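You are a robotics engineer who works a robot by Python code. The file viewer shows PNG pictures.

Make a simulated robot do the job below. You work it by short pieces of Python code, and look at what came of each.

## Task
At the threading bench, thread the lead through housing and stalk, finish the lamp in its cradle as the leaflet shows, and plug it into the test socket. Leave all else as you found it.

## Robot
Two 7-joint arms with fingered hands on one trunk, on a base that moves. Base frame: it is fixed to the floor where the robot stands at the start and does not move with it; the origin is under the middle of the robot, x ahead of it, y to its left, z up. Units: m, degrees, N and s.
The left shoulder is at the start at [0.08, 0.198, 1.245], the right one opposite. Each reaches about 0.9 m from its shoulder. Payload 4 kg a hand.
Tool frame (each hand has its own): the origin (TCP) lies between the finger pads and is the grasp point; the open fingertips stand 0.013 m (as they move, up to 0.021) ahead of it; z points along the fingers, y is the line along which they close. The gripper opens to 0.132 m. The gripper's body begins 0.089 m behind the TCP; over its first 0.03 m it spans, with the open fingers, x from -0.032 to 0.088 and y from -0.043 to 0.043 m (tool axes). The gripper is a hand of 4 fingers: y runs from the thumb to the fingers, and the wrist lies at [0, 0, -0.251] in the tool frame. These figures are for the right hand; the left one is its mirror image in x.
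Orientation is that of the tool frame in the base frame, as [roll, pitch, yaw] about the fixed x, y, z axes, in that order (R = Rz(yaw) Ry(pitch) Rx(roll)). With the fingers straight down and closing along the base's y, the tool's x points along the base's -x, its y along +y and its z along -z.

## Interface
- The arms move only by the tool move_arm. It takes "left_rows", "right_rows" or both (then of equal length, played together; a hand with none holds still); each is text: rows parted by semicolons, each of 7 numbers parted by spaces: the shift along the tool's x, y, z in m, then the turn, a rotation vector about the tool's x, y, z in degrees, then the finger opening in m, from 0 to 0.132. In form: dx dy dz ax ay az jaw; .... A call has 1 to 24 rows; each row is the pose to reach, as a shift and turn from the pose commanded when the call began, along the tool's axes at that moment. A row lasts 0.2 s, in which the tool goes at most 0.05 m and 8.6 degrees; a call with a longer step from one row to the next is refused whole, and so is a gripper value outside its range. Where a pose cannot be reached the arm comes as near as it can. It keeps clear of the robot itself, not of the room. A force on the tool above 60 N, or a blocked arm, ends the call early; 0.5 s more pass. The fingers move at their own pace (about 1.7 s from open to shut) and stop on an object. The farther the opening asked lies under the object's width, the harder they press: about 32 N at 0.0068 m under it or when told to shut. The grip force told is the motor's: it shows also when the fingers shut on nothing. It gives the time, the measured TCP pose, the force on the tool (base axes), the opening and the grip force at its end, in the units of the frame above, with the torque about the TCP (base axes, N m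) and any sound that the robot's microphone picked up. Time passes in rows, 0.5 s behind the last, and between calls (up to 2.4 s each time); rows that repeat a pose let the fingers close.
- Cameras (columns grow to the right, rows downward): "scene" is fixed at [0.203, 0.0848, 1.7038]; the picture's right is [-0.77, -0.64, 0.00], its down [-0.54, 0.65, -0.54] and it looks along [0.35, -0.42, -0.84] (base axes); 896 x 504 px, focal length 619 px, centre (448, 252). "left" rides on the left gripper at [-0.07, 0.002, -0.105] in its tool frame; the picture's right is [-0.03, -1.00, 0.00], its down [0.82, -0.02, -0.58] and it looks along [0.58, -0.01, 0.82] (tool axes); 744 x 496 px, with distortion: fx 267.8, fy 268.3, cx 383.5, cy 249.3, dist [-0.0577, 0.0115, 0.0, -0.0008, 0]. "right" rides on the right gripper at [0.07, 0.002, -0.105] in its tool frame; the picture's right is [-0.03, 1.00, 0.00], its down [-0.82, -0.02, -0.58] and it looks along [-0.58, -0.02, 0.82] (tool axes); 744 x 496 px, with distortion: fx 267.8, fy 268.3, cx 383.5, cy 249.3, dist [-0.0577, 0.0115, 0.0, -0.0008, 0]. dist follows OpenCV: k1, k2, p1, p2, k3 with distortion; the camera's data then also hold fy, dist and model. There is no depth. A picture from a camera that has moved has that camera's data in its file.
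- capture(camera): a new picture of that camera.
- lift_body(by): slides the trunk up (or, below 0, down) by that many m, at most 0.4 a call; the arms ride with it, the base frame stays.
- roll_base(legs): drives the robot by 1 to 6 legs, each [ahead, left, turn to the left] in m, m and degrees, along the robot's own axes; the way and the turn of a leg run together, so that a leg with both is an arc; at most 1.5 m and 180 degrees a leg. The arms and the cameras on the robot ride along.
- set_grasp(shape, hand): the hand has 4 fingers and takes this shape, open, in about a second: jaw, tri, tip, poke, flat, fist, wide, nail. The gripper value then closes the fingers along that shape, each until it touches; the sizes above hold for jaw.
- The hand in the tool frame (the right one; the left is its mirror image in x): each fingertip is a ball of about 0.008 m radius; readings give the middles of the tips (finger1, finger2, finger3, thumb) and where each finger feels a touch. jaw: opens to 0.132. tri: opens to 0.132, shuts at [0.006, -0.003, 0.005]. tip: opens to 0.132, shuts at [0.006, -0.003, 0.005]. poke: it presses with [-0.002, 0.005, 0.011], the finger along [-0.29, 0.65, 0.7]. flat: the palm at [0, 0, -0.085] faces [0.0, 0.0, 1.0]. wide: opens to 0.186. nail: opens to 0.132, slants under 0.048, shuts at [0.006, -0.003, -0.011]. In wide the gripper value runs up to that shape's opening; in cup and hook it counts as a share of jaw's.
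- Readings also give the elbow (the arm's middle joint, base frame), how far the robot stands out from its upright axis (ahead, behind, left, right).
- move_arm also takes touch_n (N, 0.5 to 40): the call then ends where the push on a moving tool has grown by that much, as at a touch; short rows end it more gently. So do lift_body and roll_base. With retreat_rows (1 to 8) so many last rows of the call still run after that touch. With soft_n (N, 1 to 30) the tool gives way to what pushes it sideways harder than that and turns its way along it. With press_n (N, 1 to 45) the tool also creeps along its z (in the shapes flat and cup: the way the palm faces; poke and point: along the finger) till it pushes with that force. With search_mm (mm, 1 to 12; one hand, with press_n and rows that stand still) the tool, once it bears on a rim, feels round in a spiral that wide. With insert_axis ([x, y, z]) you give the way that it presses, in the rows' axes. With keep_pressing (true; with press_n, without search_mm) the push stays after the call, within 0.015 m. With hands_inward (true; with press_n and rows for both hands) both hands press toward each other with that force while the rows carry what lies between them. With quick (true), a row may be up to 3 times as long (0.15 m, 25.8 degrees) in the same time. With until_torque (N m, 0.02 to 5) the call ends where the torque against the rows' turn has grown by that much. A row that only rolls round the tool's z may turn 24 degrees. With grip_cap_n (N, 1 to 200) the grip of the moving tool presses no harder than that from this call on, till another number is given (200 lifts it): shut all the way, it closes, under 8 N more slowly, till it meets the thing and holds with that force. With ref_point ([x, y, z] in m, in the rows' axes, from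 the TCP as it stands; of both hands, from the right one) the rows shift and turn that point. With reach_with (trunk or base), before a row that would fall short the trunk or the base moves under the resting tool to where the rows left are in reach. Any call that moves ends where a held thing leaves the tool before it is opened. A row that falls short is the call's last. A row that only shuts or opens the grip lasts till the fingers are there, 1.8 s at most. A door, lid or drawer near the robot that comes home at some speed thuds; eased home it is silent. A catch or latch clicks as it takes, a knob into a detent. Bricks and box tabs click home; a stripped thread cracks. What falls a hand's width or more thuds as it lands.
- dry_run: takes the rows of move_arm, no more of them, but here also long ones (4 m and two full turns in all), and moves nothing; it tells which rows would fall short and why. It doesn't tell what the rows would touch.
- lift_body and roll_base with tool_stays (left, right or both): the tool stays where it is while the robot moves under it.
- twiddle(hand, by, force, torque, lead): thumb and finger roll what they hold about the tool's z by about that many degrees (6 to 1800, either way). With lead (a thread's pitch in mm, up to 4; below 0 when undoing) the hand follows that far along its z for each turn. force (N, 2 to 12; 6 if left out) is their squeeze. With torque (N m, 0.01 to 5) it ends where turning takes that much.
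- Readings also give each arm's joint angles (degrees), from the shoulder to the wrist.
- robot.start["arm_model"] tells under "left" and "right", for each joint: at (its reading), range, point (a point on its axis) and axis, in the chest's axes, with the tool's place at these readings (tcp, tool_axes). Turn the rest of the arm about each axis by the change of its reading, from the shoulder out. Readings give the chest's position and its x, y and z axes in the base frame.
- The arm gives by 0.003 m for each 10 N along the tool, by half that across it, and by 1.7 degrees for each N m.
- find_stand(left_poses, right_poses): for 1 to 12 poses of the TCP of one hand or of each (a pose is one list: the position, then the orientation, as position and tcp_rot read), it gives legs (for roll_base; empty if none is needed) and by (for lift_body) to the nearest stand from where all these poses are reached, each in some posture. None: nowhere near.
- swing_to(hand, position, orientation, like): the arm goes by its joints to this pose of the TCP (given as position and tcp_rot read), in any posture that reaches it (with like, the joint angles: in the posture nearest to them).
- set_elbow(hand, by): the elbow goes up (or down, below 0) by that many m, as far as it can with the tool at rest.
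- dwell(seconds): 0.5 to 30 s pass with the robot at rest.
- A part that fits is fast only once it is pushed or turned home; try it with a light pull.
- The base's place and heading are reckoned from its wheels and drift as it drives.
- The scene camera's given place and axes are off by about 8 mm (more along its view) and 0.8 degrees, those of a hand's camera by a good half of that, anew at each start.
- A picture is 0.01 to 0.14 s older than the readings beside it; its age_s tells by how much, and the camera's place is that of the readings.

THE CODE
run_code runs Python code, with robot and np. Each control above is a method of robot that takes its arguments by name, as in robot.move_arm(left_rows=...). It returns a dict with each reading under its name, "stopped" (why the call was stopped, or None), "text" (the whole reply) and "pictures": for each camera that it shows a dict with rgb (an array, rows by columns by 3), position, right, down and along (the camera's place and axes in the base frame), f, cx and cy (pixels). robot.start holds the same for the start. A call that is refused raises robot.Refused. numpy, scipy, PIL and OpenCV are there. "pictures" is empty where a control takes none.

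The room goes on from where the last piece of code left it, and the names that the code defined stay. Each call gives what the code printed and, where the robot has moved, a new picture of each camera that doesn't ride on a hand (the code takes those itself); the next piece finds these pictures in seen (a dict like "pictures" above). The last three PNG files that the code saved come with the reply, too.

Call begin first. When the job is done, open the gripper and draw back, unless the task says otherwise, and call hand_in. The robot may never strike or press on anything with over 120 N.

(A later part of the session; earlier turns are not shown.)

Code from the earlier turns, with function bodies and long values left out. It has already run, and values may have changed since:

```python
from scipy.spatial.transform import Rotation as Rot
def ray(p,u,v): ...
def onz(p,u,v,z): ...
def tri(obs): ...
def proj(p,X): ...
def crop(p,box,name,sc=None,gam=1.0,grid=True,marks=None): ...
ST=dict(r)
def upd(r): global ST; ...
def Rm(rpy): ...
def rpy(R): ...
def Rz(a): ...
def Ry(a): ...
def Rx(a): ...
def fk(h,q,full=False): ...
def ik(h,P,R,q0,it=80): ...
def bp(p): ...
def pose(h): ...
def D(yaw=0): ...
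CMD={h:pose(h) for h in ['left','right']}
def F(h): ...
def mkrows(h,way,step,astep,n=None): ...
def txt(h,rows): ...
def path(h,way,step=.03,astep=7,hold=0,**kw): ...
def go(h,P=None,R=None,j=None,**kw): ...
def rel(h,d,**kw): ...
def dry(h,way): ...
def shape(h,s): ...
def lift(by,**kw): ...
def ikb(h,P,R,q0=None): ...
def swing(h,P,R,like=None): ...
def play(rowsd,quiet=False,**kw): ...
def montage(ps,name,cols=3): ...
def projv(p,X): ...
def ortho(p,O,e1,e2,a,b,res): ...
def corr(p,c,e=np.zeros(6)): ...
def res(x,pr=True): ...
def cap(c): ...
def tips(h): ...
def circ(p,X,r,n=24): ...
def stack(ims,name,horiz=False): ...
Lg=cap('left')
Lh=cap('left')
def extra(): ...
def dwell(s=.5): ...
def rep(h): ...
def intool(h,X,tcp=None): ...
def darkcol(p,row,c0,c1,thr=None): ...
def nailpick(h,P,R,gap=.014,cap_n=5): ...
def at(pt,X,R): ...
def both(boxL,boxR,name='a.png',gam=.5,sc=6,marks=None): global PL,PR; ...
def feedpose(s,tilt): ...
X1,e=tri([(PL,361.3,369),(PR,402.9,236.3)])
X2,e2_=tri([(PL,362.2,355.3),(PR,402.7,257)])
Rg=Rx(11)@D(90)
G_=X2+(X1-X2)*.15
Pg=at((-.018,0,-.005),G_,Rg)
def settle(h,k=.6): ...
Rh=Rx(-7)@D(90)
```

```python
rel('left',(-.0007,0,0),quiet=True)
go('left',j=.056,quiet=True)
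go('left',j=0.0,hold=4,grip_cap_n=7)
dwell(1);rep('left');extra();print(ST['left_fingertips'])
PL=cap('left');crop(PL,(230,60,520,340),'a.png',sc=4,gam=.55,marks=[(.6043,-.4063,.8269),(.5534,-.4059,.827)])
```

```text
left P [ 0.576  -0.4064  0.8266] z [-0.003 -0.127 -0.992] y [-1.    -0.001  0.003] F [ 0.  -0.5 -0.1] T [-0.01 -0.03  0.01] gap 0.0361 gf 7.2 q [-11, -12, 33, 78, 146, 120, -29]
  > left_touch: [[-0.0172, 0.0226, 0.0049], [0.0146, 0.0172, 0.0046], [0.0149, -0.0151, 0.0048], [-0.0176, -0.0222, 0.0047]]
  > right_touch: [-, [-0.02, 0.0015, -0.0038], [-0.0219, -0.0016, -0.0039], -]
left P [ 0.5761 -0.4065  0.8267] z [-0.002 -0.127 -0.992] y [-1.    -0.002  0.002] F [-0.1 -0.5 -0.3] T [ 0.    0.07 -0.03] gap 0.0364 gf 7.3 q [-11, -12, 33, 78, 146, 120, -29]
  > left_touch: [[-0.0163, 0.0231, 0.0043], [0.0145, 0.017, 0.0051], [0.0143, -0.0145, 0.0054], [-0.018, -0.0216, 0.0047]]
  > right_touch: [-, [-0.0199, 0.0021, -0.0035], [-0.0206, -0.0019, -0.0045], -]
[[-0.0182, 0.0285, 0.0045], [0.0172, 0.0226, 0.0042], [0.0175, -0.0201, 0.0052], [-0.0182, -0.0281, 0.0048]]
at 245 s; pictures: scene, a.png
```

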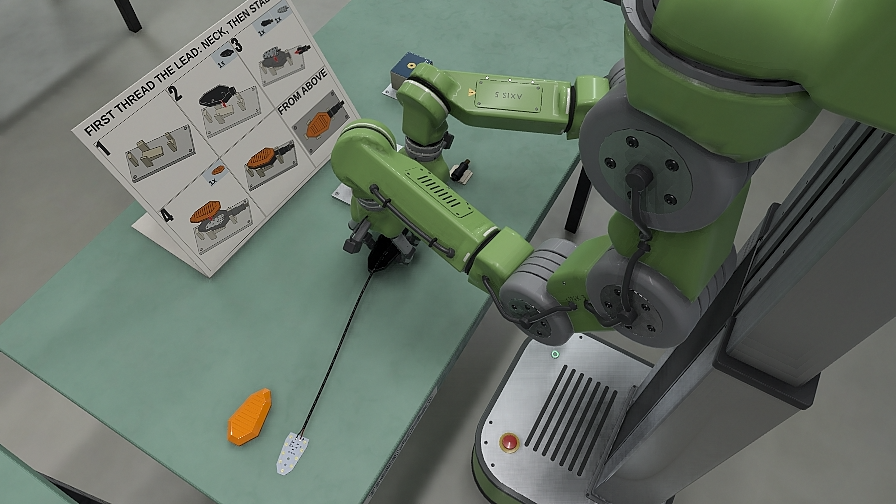

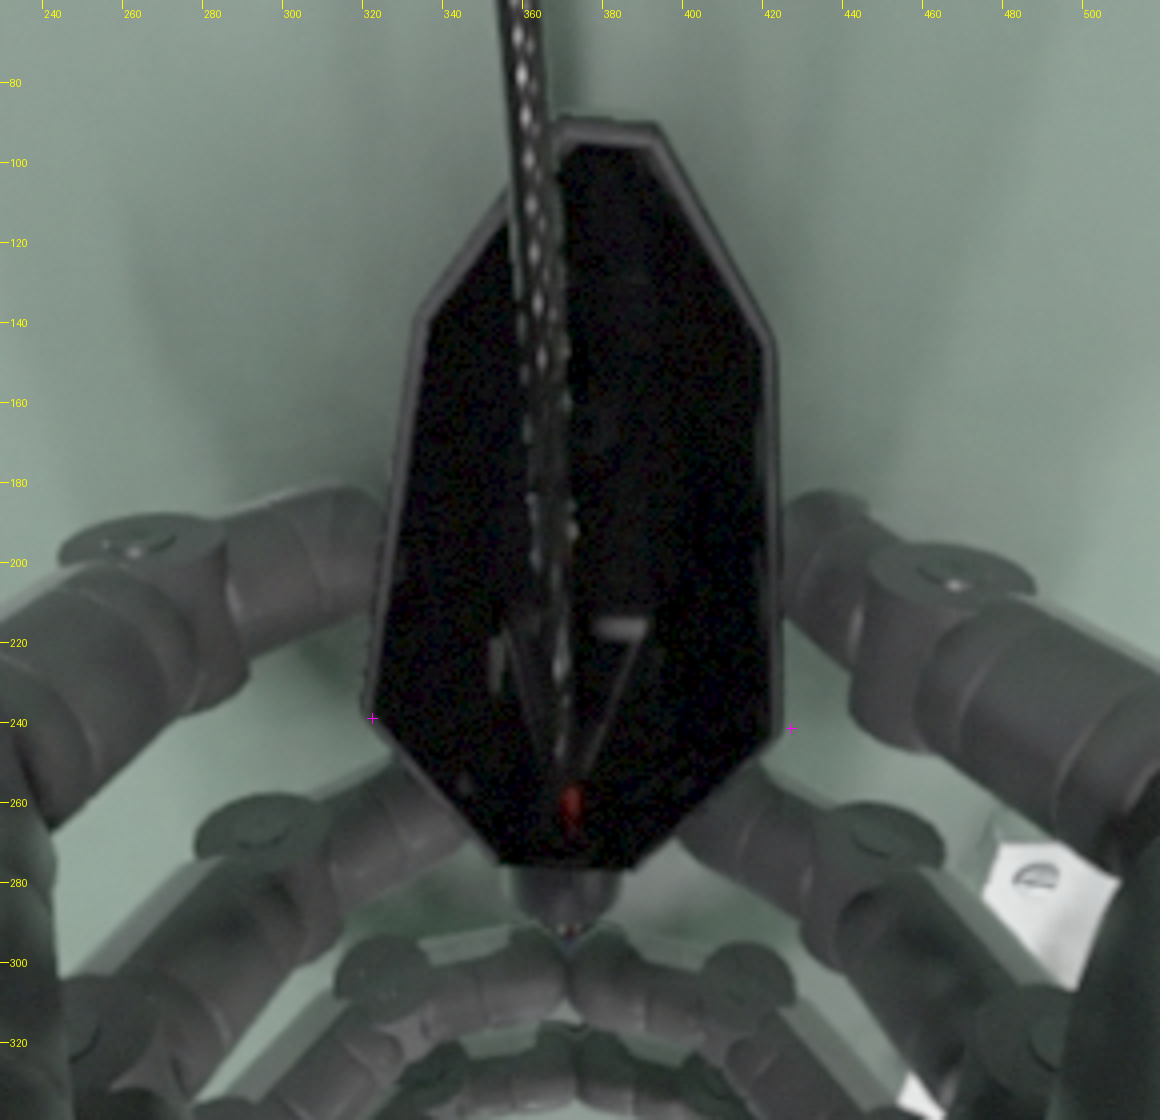

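```python
settle('left');HP=CMD['left']
rel('right',(-.003,-.05,.004),step=.005,hold=1)
rel('left',(0,0,.003),quiet=True)
def two(wl,wr,n,hold=1,**kw):
    rl=mkrows('left',wl,0,0,n);rr=mkrows('right',wr,0,0,n)
    return play({'left':rl+[rl[-1]]*hold,'right':rr+[rr[-1]]*hold},**kw)
two([(CMD['left'][0]+[-.018,.10,0],None,None)],[(CMD['right'][0]+[-.014,0,.006],Rx(5)@D(90),None)],[18])
both((200,0,550,420),(200,100,550,480),sc=2,gam=.6)
```

```text
right P [ 0.5733 -0.5338  0.8107] z [ 0.005  0.193 -0.981] y [-1.    -0.001 -0.005] F [-0.1  0.3 -0.2] T [-0.04  0.03  0.01] gap 0.0003 gf 12.5 q [-18, -13, 37, 70, 155, 109, -17]
  > left_touch: [[-0.0169, 0.0232, 0.0053], [0.0149, 0.0174, 0.0048], [0.0149, -0.0151, 0.0047], [-0.0181, -0.0218, 0.0052]]
  > right_touch: [-, [-0.0174, 0.0025, -0.0028], [-0.0195, -0.0014, -0.004], -]
left P [ 0.5594 -0.3065  0.8305] z [-0.002 -0.127 -0.992] y [-1.    -0.002  0.002] F [-0.2  0.  -1.1] T [-0.01 -0.02  0.02] gap 0.0366 gf 4.8 q [5, -18, 37, 80, 144, 124, -47]
right P [ 0.5585 -0.5338  0.8162] z [-0.002  0.082 -0.997] y [-1.    -0.     0.002] F [ 0.5  0.2 -0.1] T [ 0.01 -0.01  0.01] gap 0.0003 gf 12.1 q [-23, -14, 39, 70, 147, 114, -14]
  > left_touch: [[-0.0171, 0.0234, 0.0044], [0.0149, 0.0169, 0.0053], [0.0147, -0.0155, 0.0057], [-0.0164, -0.0217, 0.0049]]
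  > right_touch: [-, [-0.0177, 0.0016, -0.0029], [-0.0189, -0.0009, -0.0033], -]
at 253 s; pictures: scene, a.png
```

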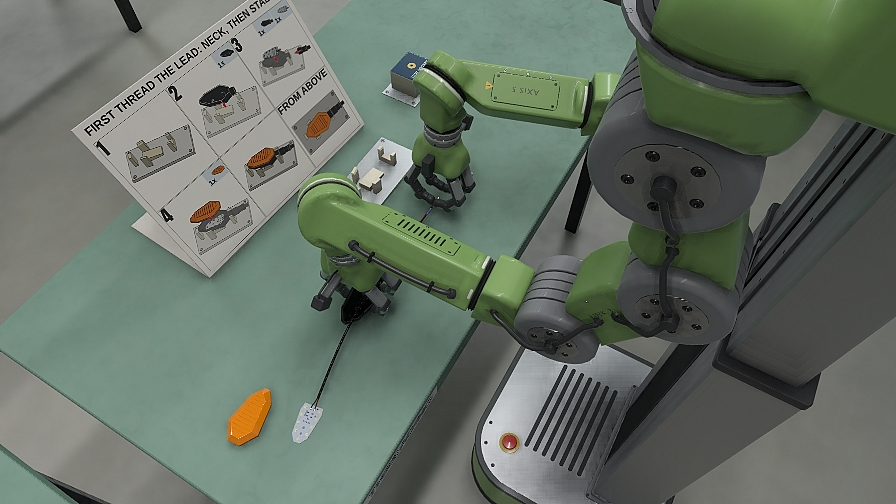

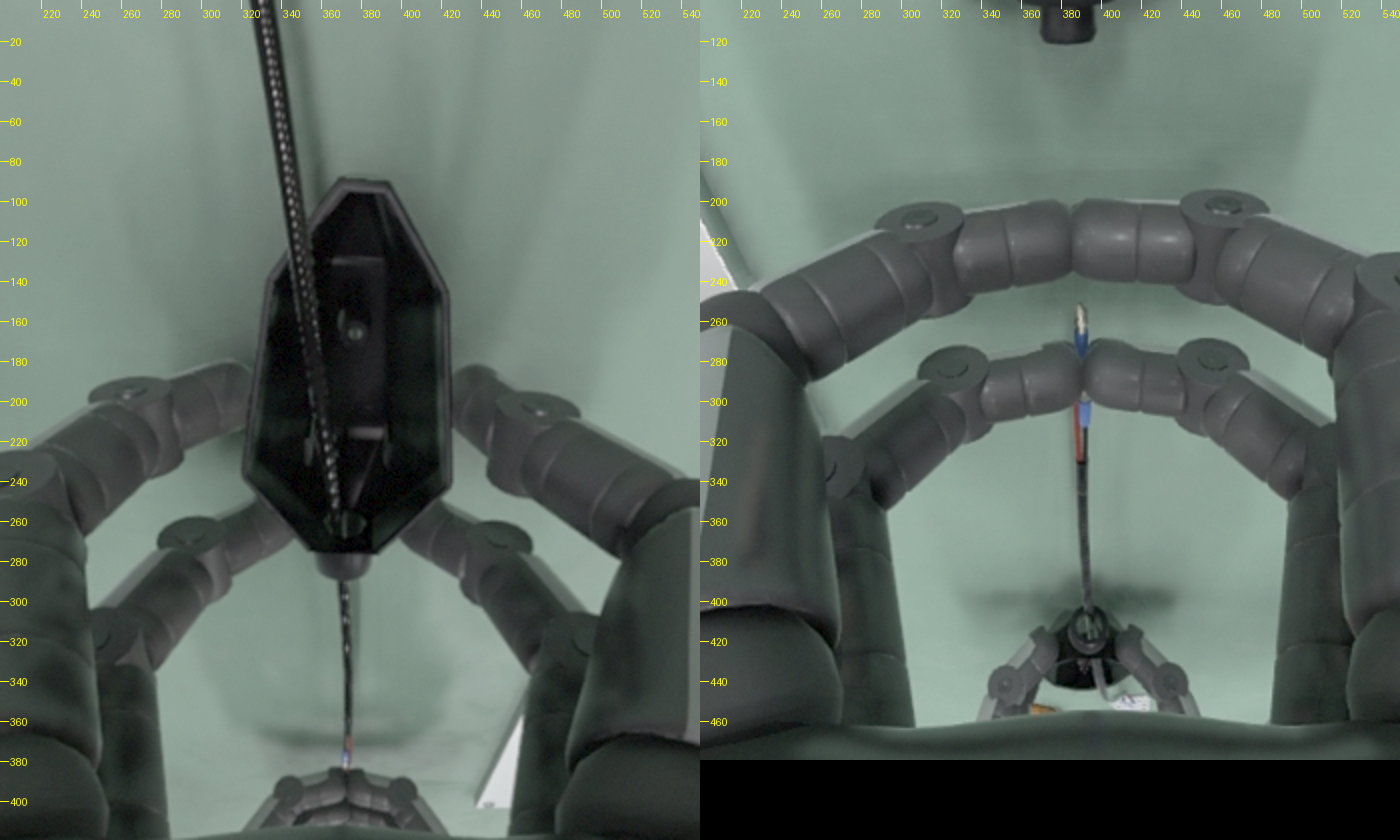

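```python
rel('left',(0,0,-.0032),step=.002,hold=1,quiet=True)
go('left',j=.07,hold=1,quiet=True)
rel('left',(0,0,.04),step=.01,quiet=True)
go('left',(.60,-.40,.875),Rx(-5)@D(90),j=.12,hold=3,quiet=True);dwell();V1=cap('left')
go('left',(.52,-.40,.875),Rx(-5)@D(90),hold=2,quiet=True);dwell();V2=cap('left')
stack([crop(V1,(220,60,540,400),None,sc=2,gam=.6),crop(V2,(220,60,540,400),None,sc=2,gam=.6)],'a.png',True)
def cord(p,P0,u0,z0,vs,w=10):
    # image points on the cord near given guesses
    out=[]
    for v in vs:
        c,r_=proj(p,(u0,v,z0));r_=int(round(r_));out.append((darkcol(p,r_,int(c)-w,int(c)+w+1),r_))
    return out
def cord3(pa,pb,u0,z0,vs,w=12):
    res_=[]
    for v in vs:
        X=np.array([u0,v,z0])
        for it in range(3):
            A=[];b=[]
            for p in (pa,pb):
                c,r_=proj(p,X);r_=int(round(r_));cc=darkcol(p,r_,int(c)-w,int(c)+w+1)
                o,d=ray(p,cc,r_);nn=np.cross(d,[0,1,0]);nn/=np.linalg.norm(nn);A.append(nn[[0,2]]);b.append(nn@o)
            s=np.linalg.solve(A,b);X=np.array([s[0],v,s[1]])
        res_.append(X)
    return np.array(res_)
print(cord3(V1,V2,.559,.817,[-.37,-.39,-.41,-.43,-.45,-.465]))
```

```text
[[ 0.5591 -0.37    0.8212]
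 [ 0.5595 -0.39    0.8205]
 [ 0.5598 -0.41    0.8201]
 [ 0.5598 -0.43    0.8198]
 [ 0.5598 -0.45    0.8204]
 [ 0.5595 -0.465   0.8205]]
at 261 s; pictures: scene, a.png
```

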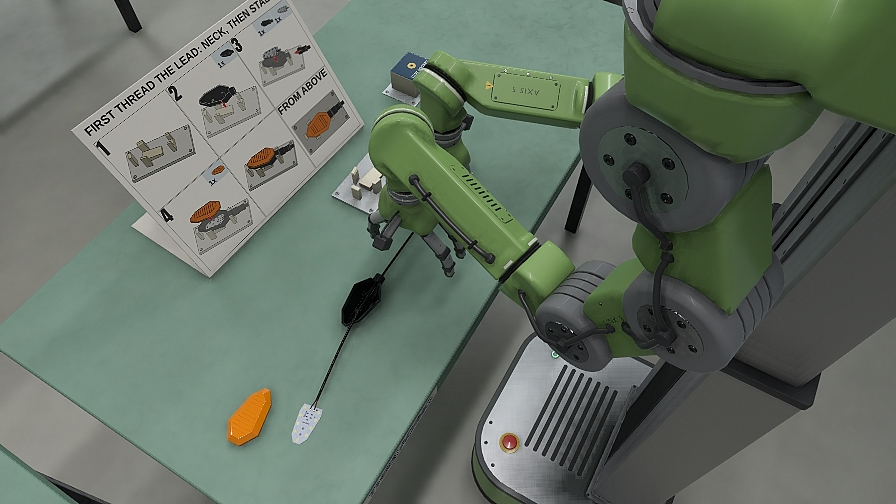

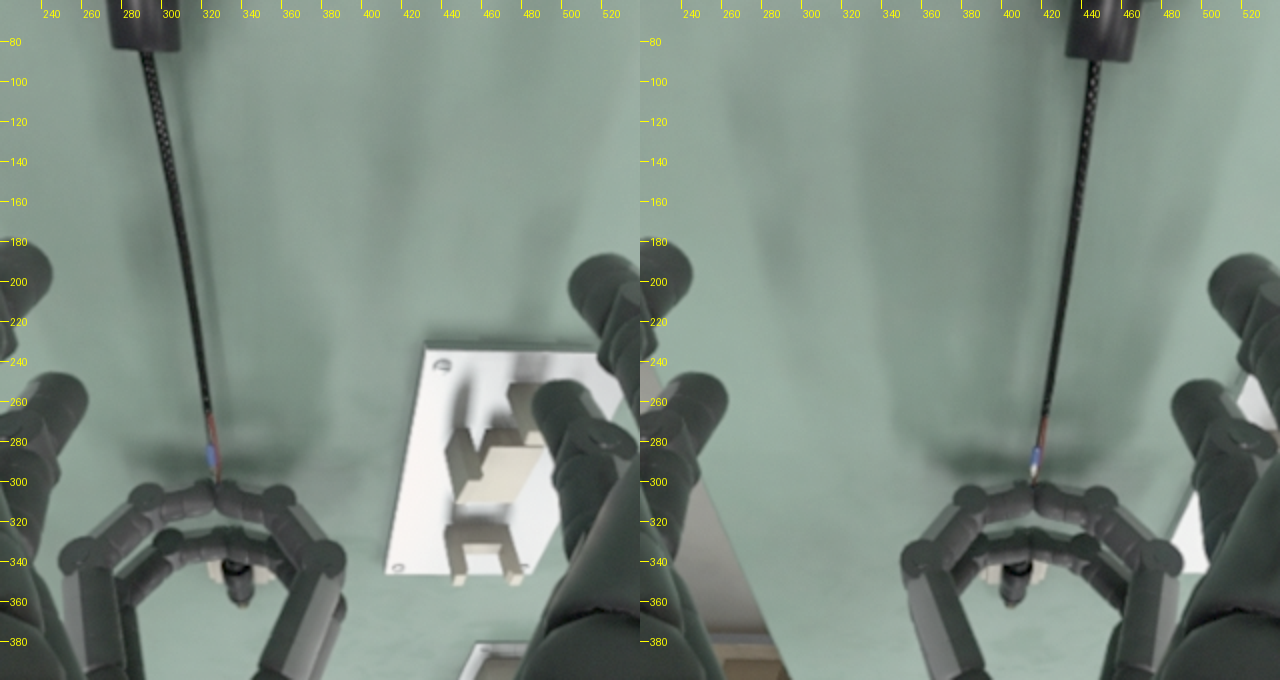

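```python
settle('right');P,R=CMD['right'];Gp=P+R@[-.018,0,-.004]
Rr=Rx(13)@D(90);go('right',at((-.018,0,-.004),Gp,Rr),Rr,astep=2,quiet=True)
go('left',(.56,-.41,.86),D(90),quiet=True)
shape('left','nail');go('left',j=.016,quiet=True)
go('left',(.5597,-.422,.84),D(90),step=.01,hold=1,quiet=True);settle('left')
go('left',(.5597,-.422,.8153),D(90),step=.005,hold=1,quiet=True);settle('left');rep('left')
im0=crop(cap('left'),(290,100,460,400),None,sc=3,gam=.7)
go('left',j=0,hold=3,grip_cap_n=8)
im1=crop(cap('left'),(290,100,460,400),None,sc=3,gam=.7)
stack([im0,im1],'a.png',True)
```

```text
left P [ 0.5601 -0.4228  0.8153] z [ 0.002  0.003 -1.   ] y [-1.     0.    -0.002] F [-0.1  0.3  0.1] T [ 0.01 -0.   -0.02] gap 0.015 gf 0.1 q [-19, -12, 31, 78, 139, 120, -22]
left P [ 0.56   -0.4228  0.8153] z [ 0.002  0.003 -1.   ] y [-1.     0.    -0.002] F [ 0.4 -0.1  0.6] T [0.03 0.04 0.01] gap 0.0 gf 8.0 q [-19, -12, 31, 78, 139, 120, -22]
  > right_touch: [-, [-0.0178, 0.0021, -0.0025], [-0.0189, -0.0009, -0.0029], -]
at 273 s; pictures: scene, a.png
```

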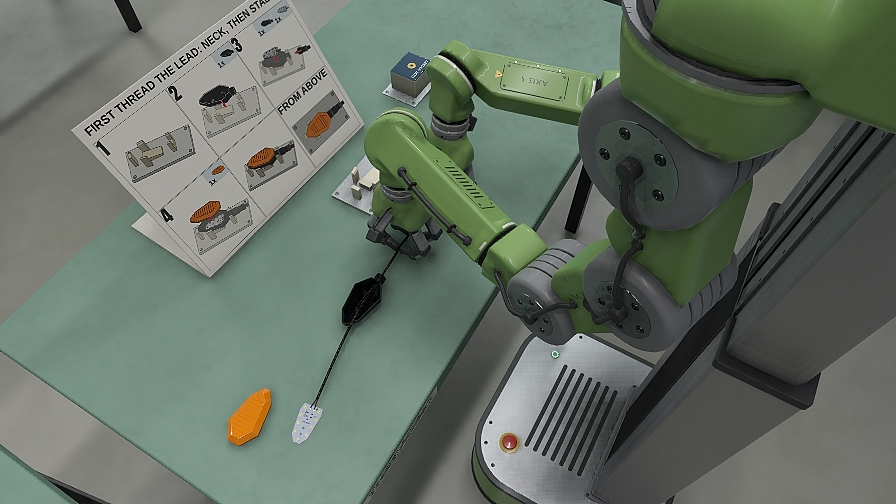

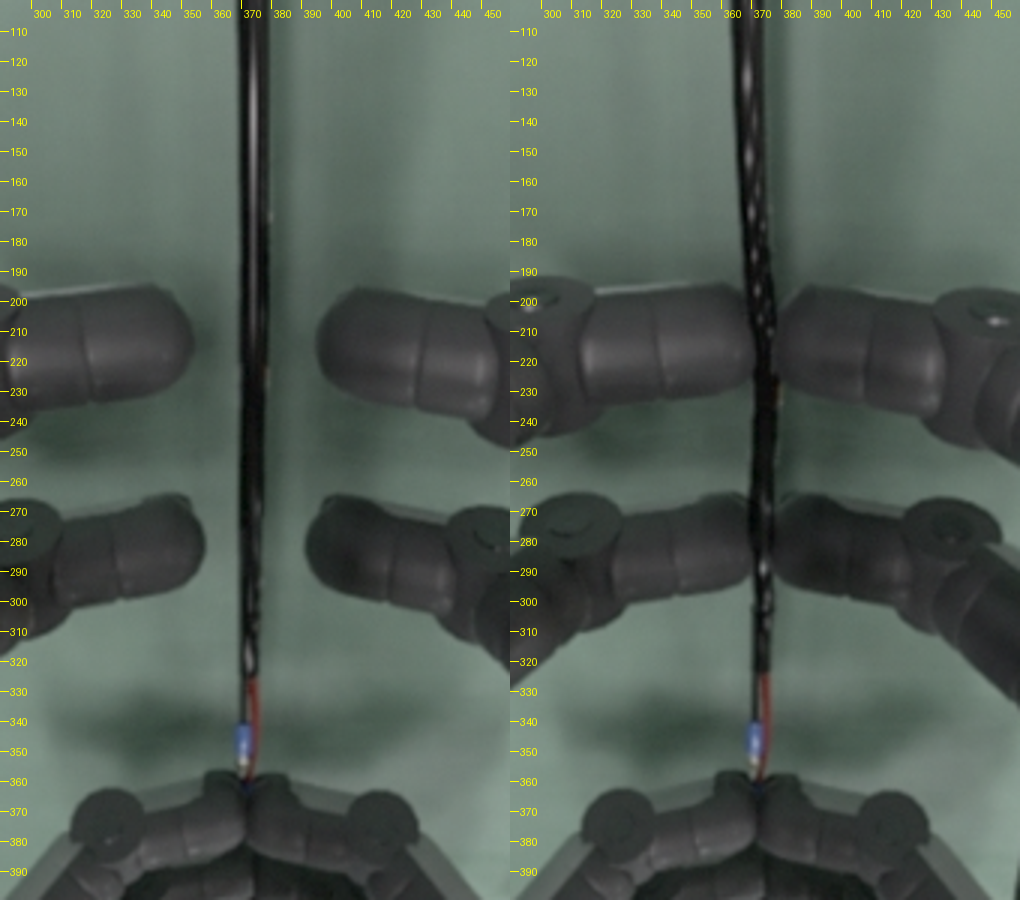

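```python
go('left',j=.016,hold=2,quiet=True)
both((320,280,430,400),(340,260,450,380),sc=6,gam=.7)
```

```text
at 274 s; pictures: scene, a.png
```

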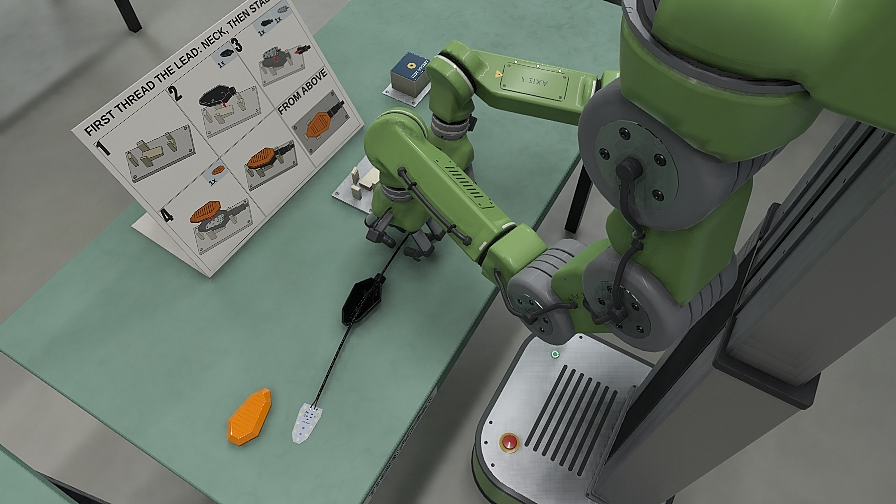

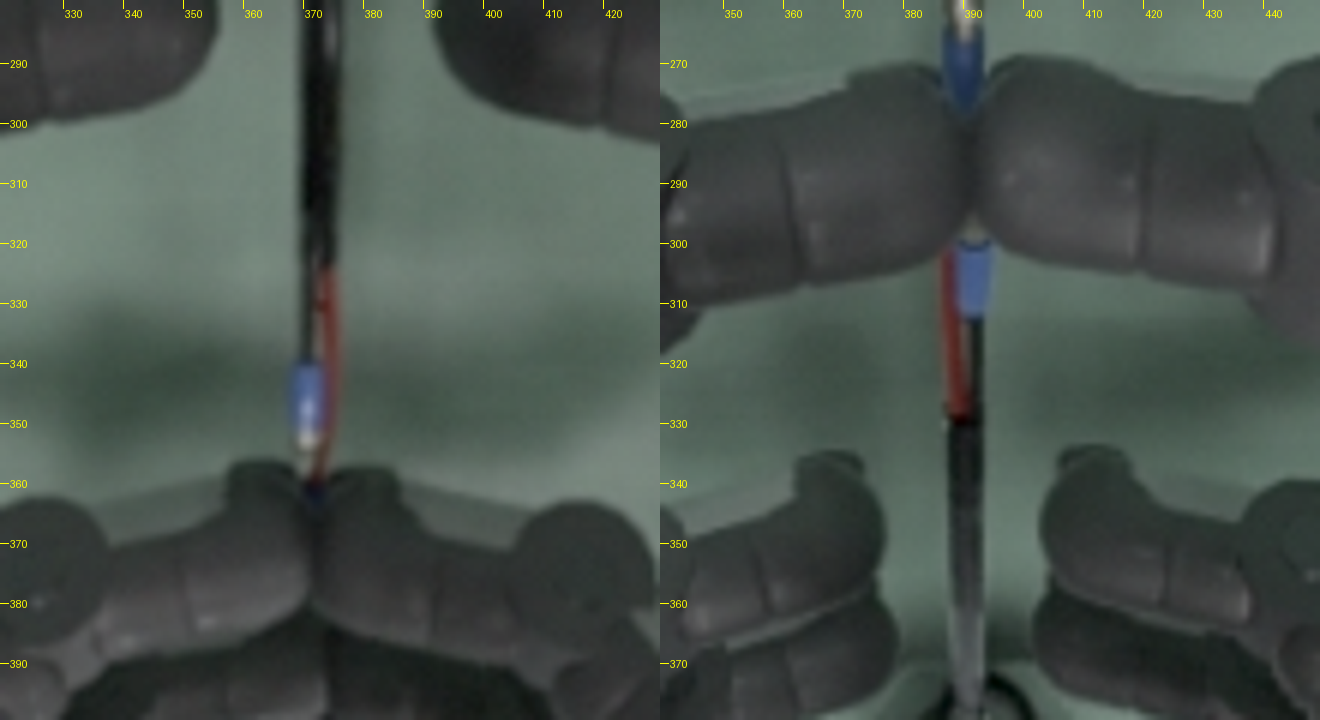

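```python
print(tri([(PL,372.7,323.5),(PR,390.3,329.3)]),tri([(PL,370.5,340),(PR,391.7,312.3)]))
Rr=Rx(6)@D(90)
dry('right',[(at((-.018,0,-.004),Gp,Rr),Rr,None)])
go('right',at((-.018,0,-.004),Gp,Rr),Rr,astep=2,hold=2)
both((320,280,430,400),(340,260,450,380),sc=6,gam=.7)
```

```text
(array([ 0.5593, -0.4712,  0.8266]), [0.0005, 0.0005]) (array([ 0.5581, -0.4885,  0.8248]), [0.0006, 0.0006])
every row is in reach
right fingertips at the last pose, as now bent (base frame): [[0.642, -0.448, 0.826], [0.632, -0.413, 0.828], [0.646, -0.41, 0.829], [0.652, -0.446, 0.826]]
right P [ 0.5586 -0.5325  0.8151] z [ 0.001  0.101 -0.995] y [-1.    -0.003 -0.002] F [ 0.1 -0.1 -0.9] T [0.   0.   0.03] gap 0.0003 gf 12.0 q [-22, -14, 39, 70, 149, 112, -14]
  > right_touch: [-, [-0.018, 0.0018, -0.0034], [-0.0183, -0.0007, -0.004], -]
at 276 s; pictures: scene, a.png
```

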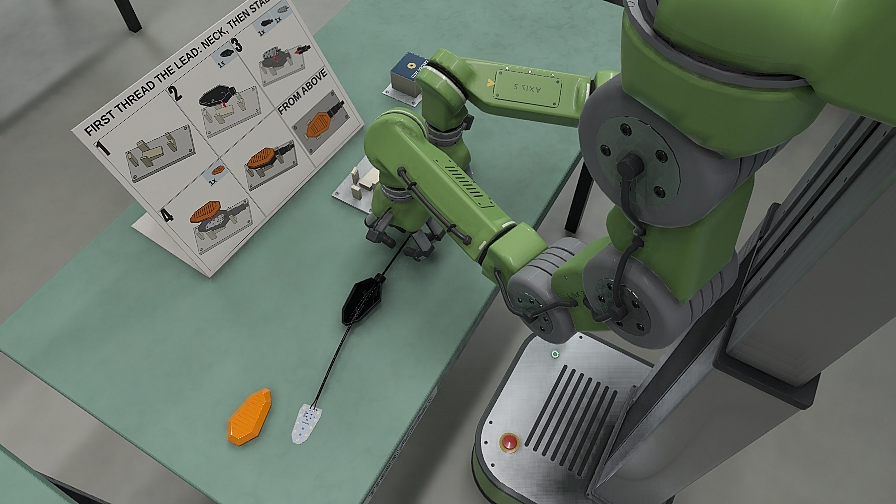

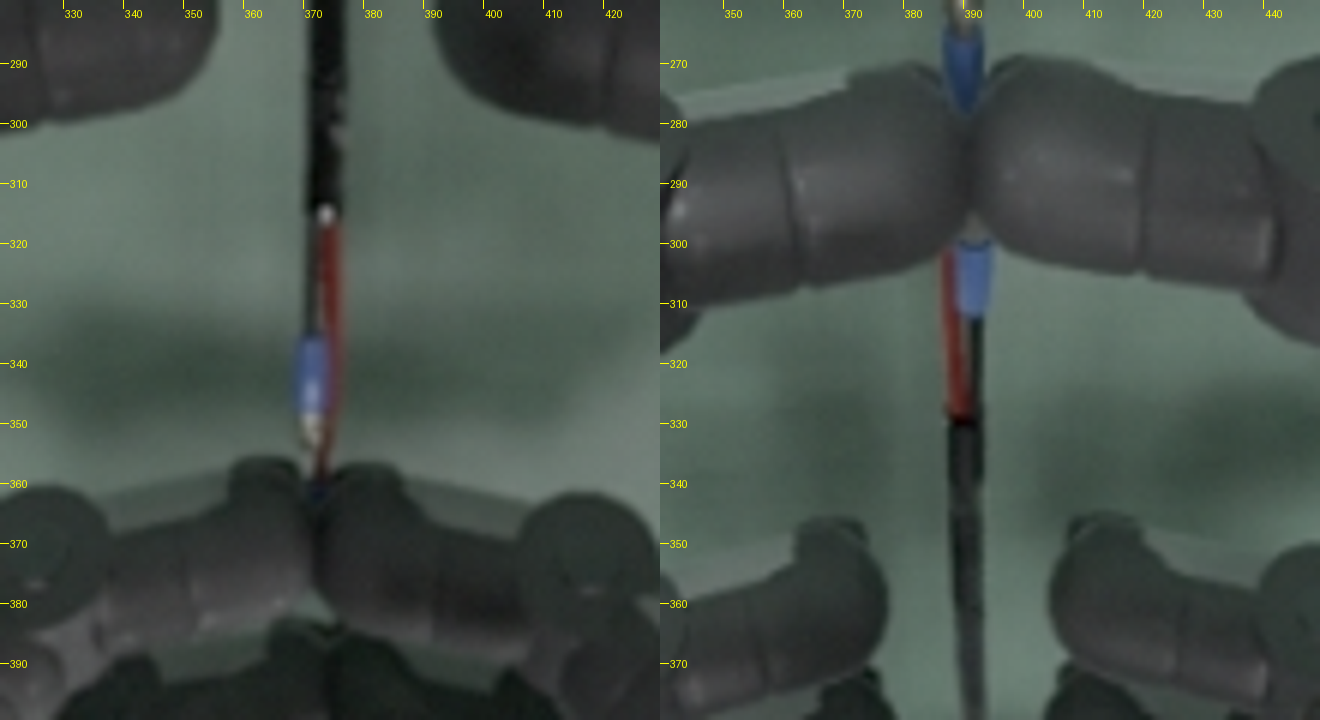

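```python
print(tri([(PL,373.5,315),(PR,390.3,329.3)]))
rel('left',(0,0,.001),quiet=True,hold=1)
go('left',j=0,hold=3,grip_cap_n=8)
both((290,160,460,400),(310,200,480,440),sc=4,gam=.7)
```

```text
(array([ 0.5597, -0.4696,  0.8218]), [0.0006, 0.0006])
left P [ 0.5593 -0.4223  0.8167] z [ 0.002  0.003 -1.   ] y [-1.     0.    -0.002] F [ 0.6 -0.2  0.5] T [-0.02  0.   -0.04] gap 0.0 gf 8.0 q [-19, -12, 31, 78, 139, 119, -21]
  > right_touch: [-, [-0.0184, 0.0018, -0.0032], [-0.0186, -0.0006, -0.0045], -]
at 278 s; pictures: scene, a.png
```

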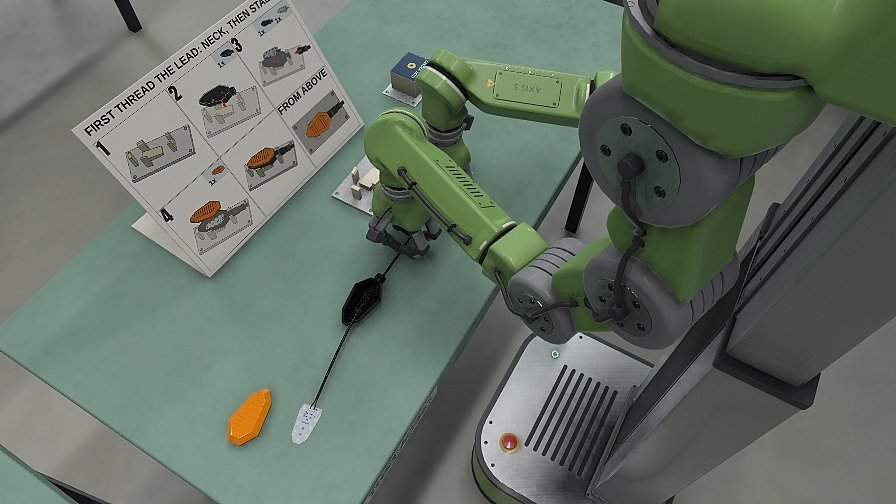

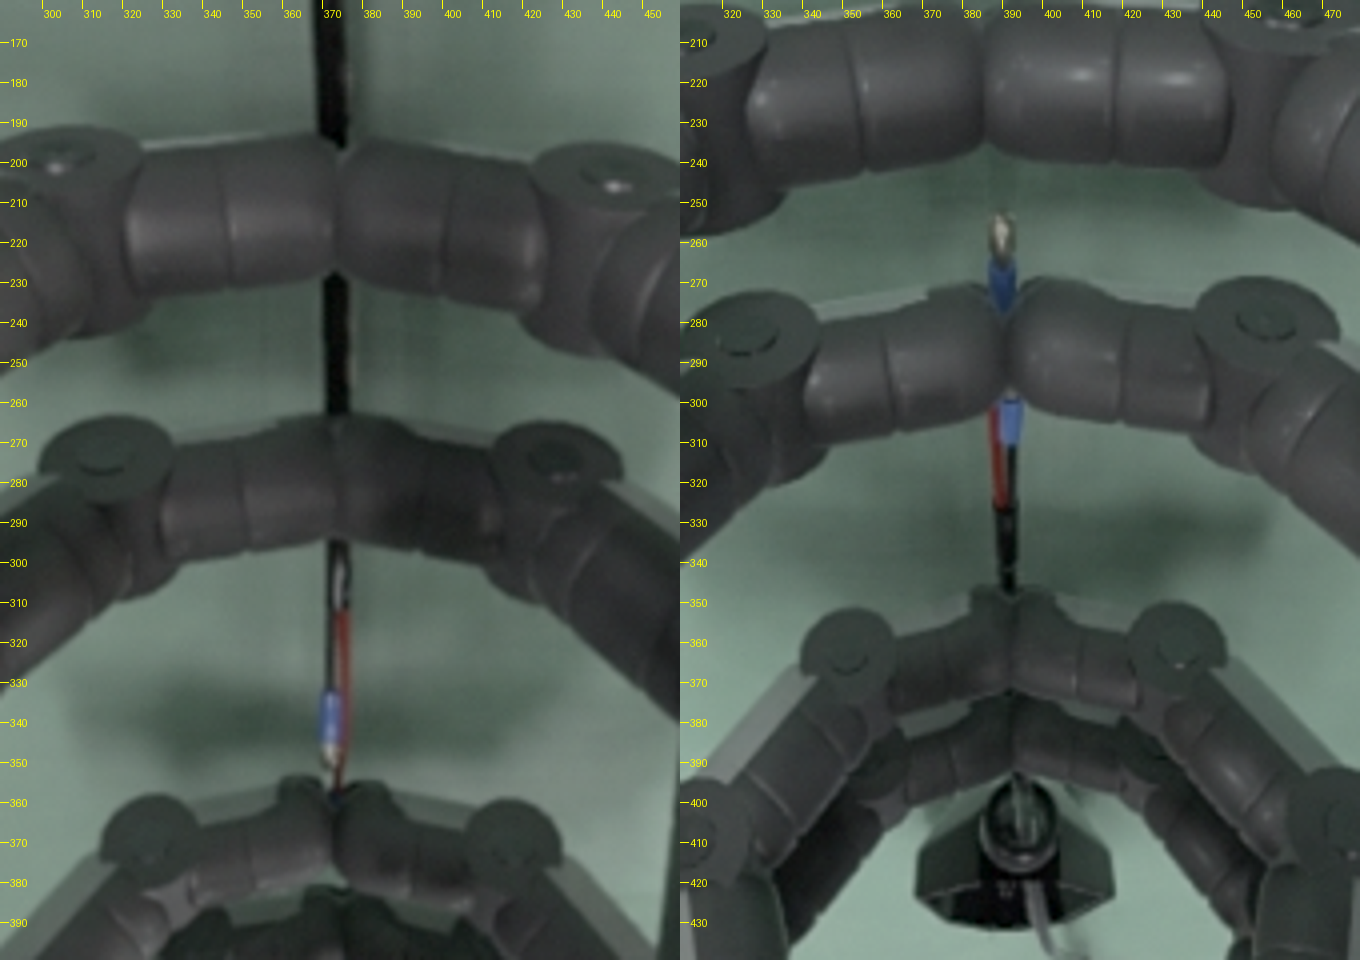

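```python
go('left',j=.016,hold=2,quiet=True)
rel('left',(0,0,-.004),quiet=True,hold=2)
go('left',j=0,hold=3,grip_cap_n=8);print(ST['left_fingertips'])
both((290,160,460,400),(310,200,480,440),sc=4,gam=.7)
```

```text
left P [ 0.5593 -0.422   0.8123] z [ 0.002  0.003 -1.   ] y [-1.     0.    -0.002] F [-0.4 -0.4  0.3] T [ 0.    0.02 -0.01] gap 0.0 gf 8.2 q [-19, -12, 30, 78, 140, 118, -21]
  > right_touch: [-, [-0.0177, 0.0023, -0.0032], [-0.0197, -0.0006, -0.0032], -]
[[-0.0184, 0.0064, -0.0089], [0.0182, 0.0068, -0.0081], [0.0179, -0.0072, -0.0093], [-0.0184, -0.0054, -0.0089]]
at 284 s; pictures: scene, a.png
```

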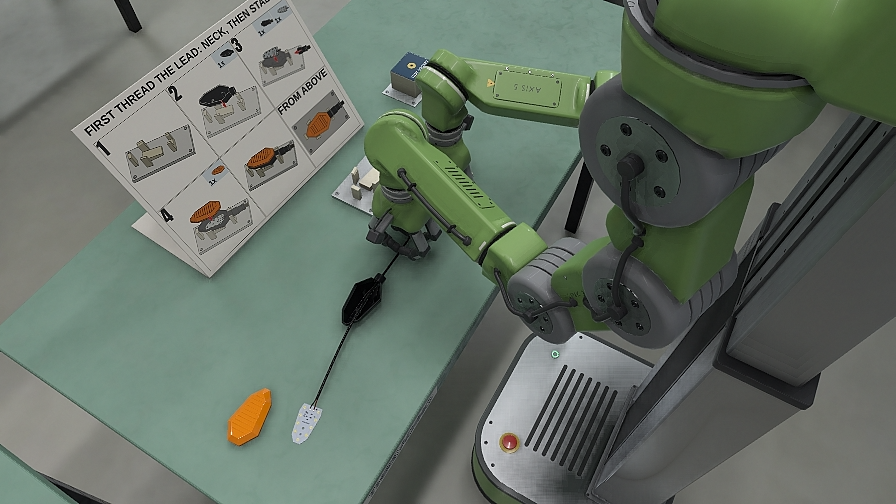

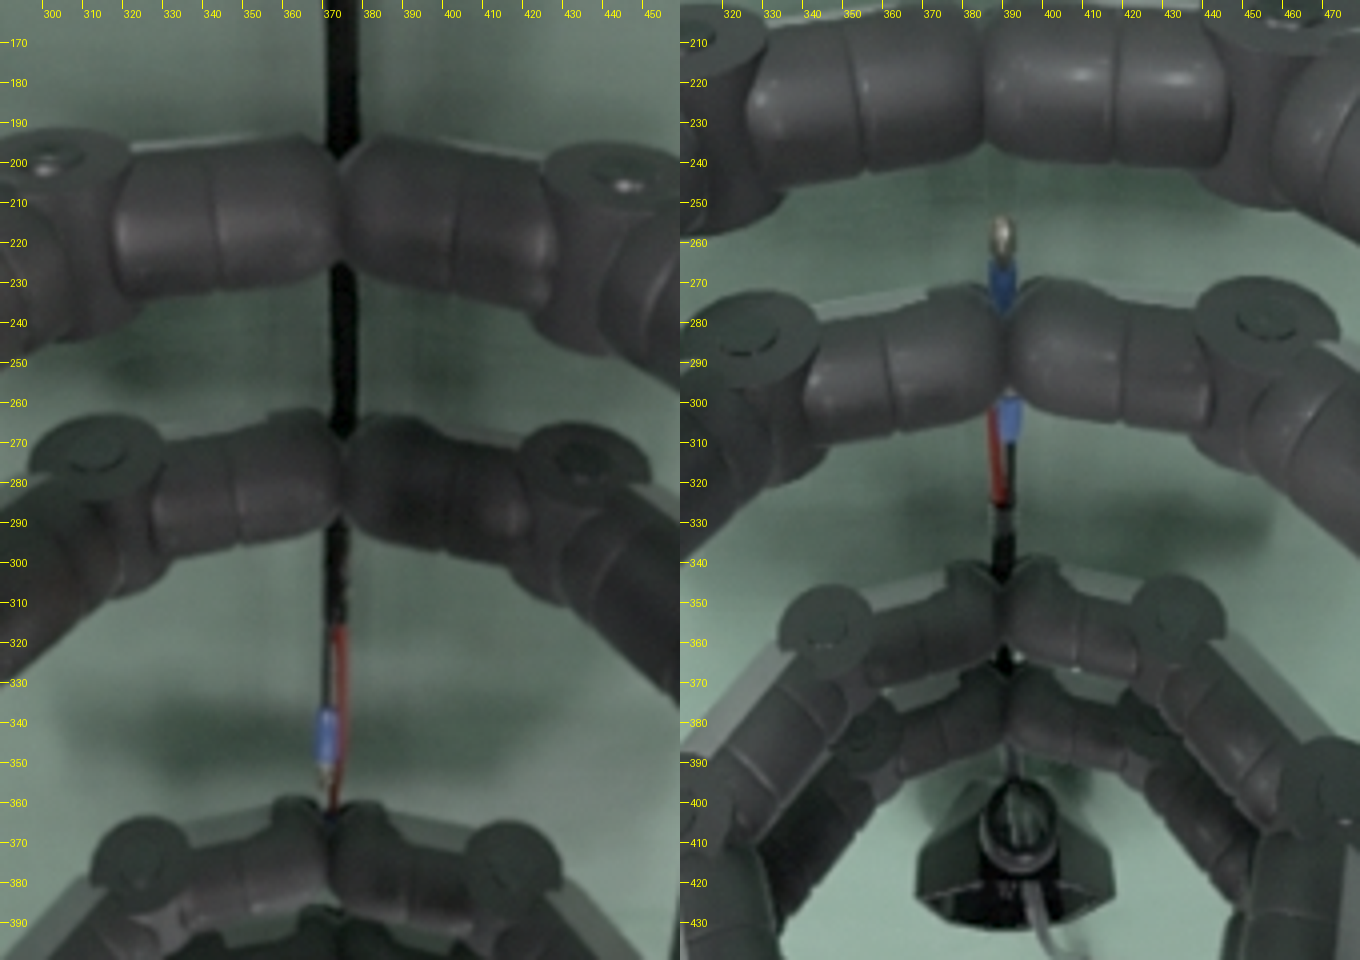

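```python
go('right',j=.016,hold=2,quiet=True)
rel('right',(0,-.01,.04),step=.006,quiet=True)
go('right',(.56,-.60,.87),Rx(5)@D(90),quiet=True)
shape('right','jaw');go('right',j=.05,quiet=True)
go('right',(.5595,-.615,.86),Rx(3)@D(90),hold=1,quiet=True);settle('right');rep('right')
both((320,300,430,440),(320,150,460,390),sc=4,gam=.6)
```

```text
right P [ 0.5602 -0.6144  0.8591] z [ 0.002  0.052 -0.999] y [-1.    -0.002 -0.002] F [ 0.9 -0.3 -0.4] T [-0.01  0.   -0.02] gap 0.0504 gf 0.0 q [-12, -23, 49, 75, 139, 124, -31]
at 293 s; pictures: scene, a.png
```

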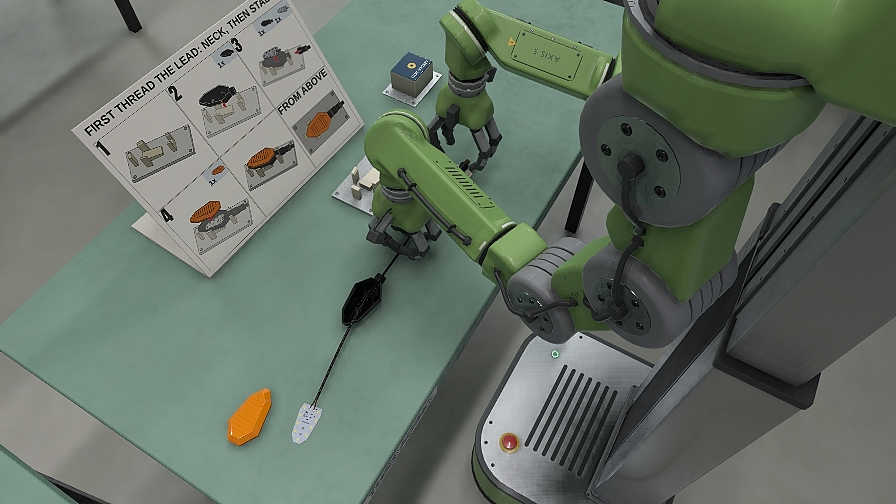

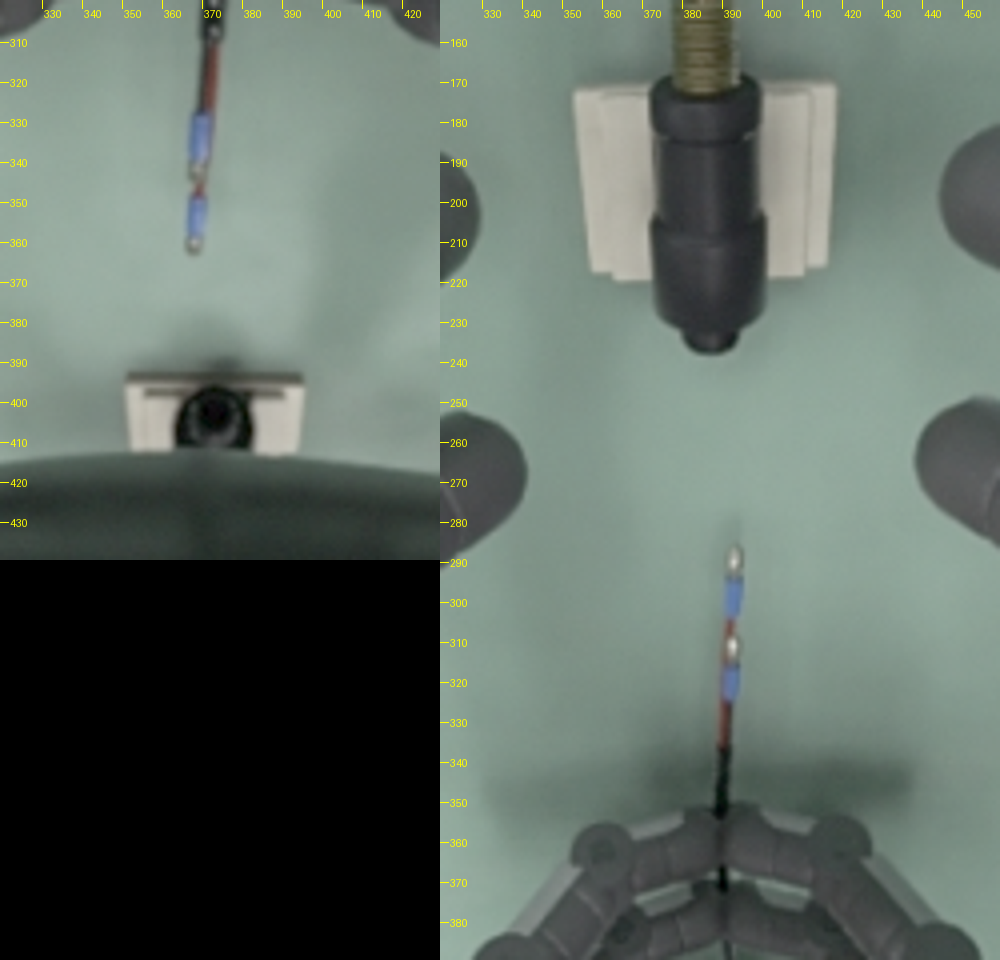

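```python
Xt,e=tri([(PL,367.7,362.3),(PR,393.2,286)]);Xs,e_=tri([(PL,372.5,309),(PR,390.3,336)]);print(Xt,e,Xs,e_,intool('left',Xt),intool('left',Xs))
print(tri([(PL,373,403),(Lg,332.3,183),(Lh,373.3,274.5)]), onz(PR,385.5,175,.8125),onz(PR,387,234,.8135))
go('right',(.5597,-.620,.835),D(90),j=.032,step=.008,hold=2,quiet=True);settle('right')
go('right',(.5597,-.620,.8188),step=.003,hold=1,touch_n=3);settle('right');rep('right');extra()
PR=cap('right');crop(PR,(290,150,480,330),'a.png',sc=5,gam=.6)
```

```text
[ 0.5567 -0.5316  0.8088] [0.0001, 0.0001] [ 0.5602 -0.4699  0.8136] [0.0002, 0.0002] [0.1095 0.0026 0.003 ] [ 0.0477 -0.0009 -0.0016]
(array([ 0.56  , -0.5857,  0.8133]), [0.0009, 0.0004, 0.0006]) [ 0.5602 -0.6262  0.8125] [ 0.5604 -0.5857  0.8135]
right P [ 0.5598 -0.6193  0.8185] z [-0.002  0.002 -1.   ] y [-1.    -0.002  0.002] F [0.7 0.3 0.3] T [ 0.01 -0.01  0.  ] gap 0.031 gf 0.1 q [-13, -20, 43, 72, 141, 116, -26]
right P [ 0.5596 -0.6195  0.8186] z [-0.     0.002 -1.   ] y [-1.    -0.002 -0.   ] F [ 0.9  0.4 -0.4] T [ 0.01  0.01 -0.03] gap 0.031 gf 0.0 q [-13, -20, 43, 72, 141, 116, -26]
at 298 s; pictures: scene, a.png
```

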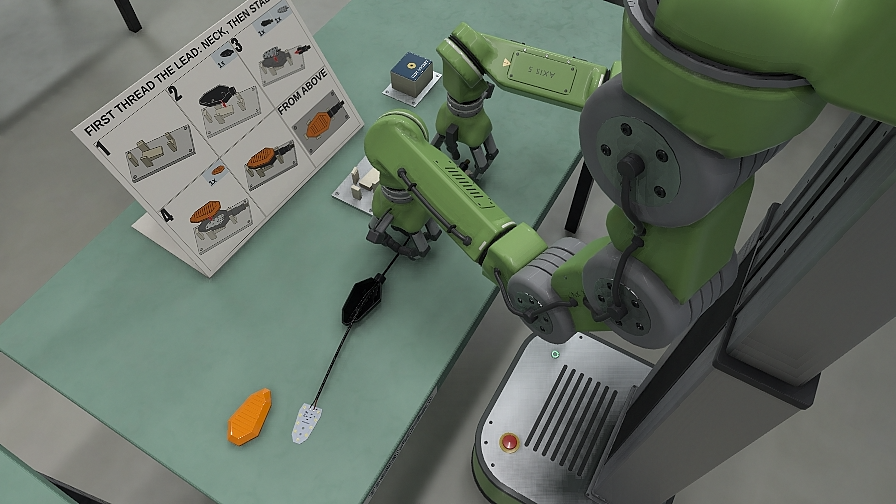

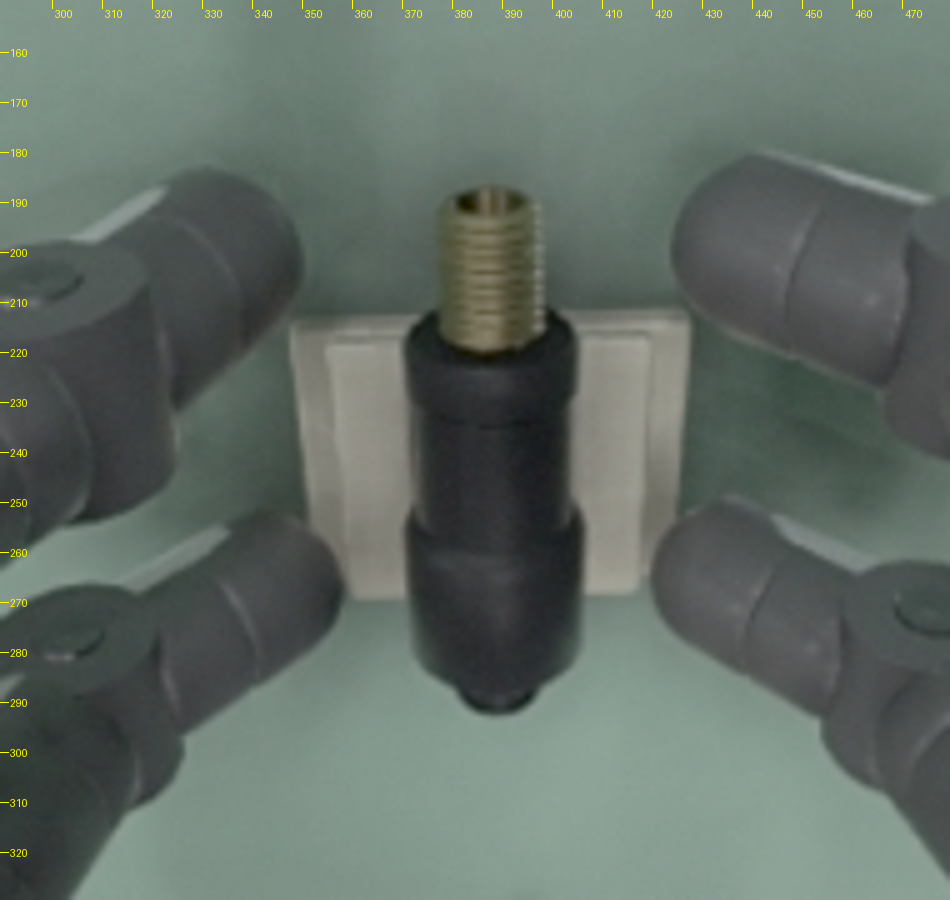

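```python
rel('right',(0,.0008,-.0008),quiet=True,hold=1)
go('right',j=0,hold=4,grip_cap_n=16);print(ST['right_fingertips'])
im0=crop(cap('right'),(310,150,460,330),None,sc=4,gam=.6)
rel('right',(0,0,.02),step=.004,hold=1);settle('right');print(ST['right_fingertips'])
PR=cap('right');im1=crop(PR,(310,150,460,330),None,sc=4,gam=.6)
stack([im0,im1],'a.png',True)
```

```text
right P [ 0.5599 -0.6186  0.8182] z [-0.002  0.003 -1.   ] y [-1.    -0.     0.002] F [-0.3  0.5  2.6] T [ 0.04  0.07 -0.05] gap 0.01 gf 13.9 q [-13, -20, 43, 72, 141, 116, -26]
  > right_touch: [[0.0177, 0.0053, 0.0075], [-0.0162, 0.0159, 0.013], [-0.0213, -0.0158, 0.0125], [0.0175, -0.002, 0.0067]]
[[0.0182, 0.01, 0.0041], [-0.0177, 0.0171, 0.005], [-0.0181, -0.0163, 0.0048], [0.0177, -0.0069, 0.0039]]
right P [ 0.5591 -0.6182  0.8373] z [-0.002 -0.003 -1.   ] y [-1.     0.002  0.002] F [-0.3  0.8 -0.5] T [ 0.04 -0.02  0.  ] gap 0.0046 gf 7.7 q [-13, -21, 46, 73, 139, 121, -28]
  > right_touch: [[0.0169, 0.004, 0.012], [-0.0154, 0.0067, 0.0112], [-0.0207, -0.0075, 0.0118], [0.0159, -0.0019, 0.0101]]
[[0.0178, 0.0064, 0.0043], [-0.0179, 0.0098, 0.0038], [-0.0181, -0.0104, 0.0027], [0.0185, -0.0034, 0.0035]]
at 303 s; pictures: scene, a.png
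```

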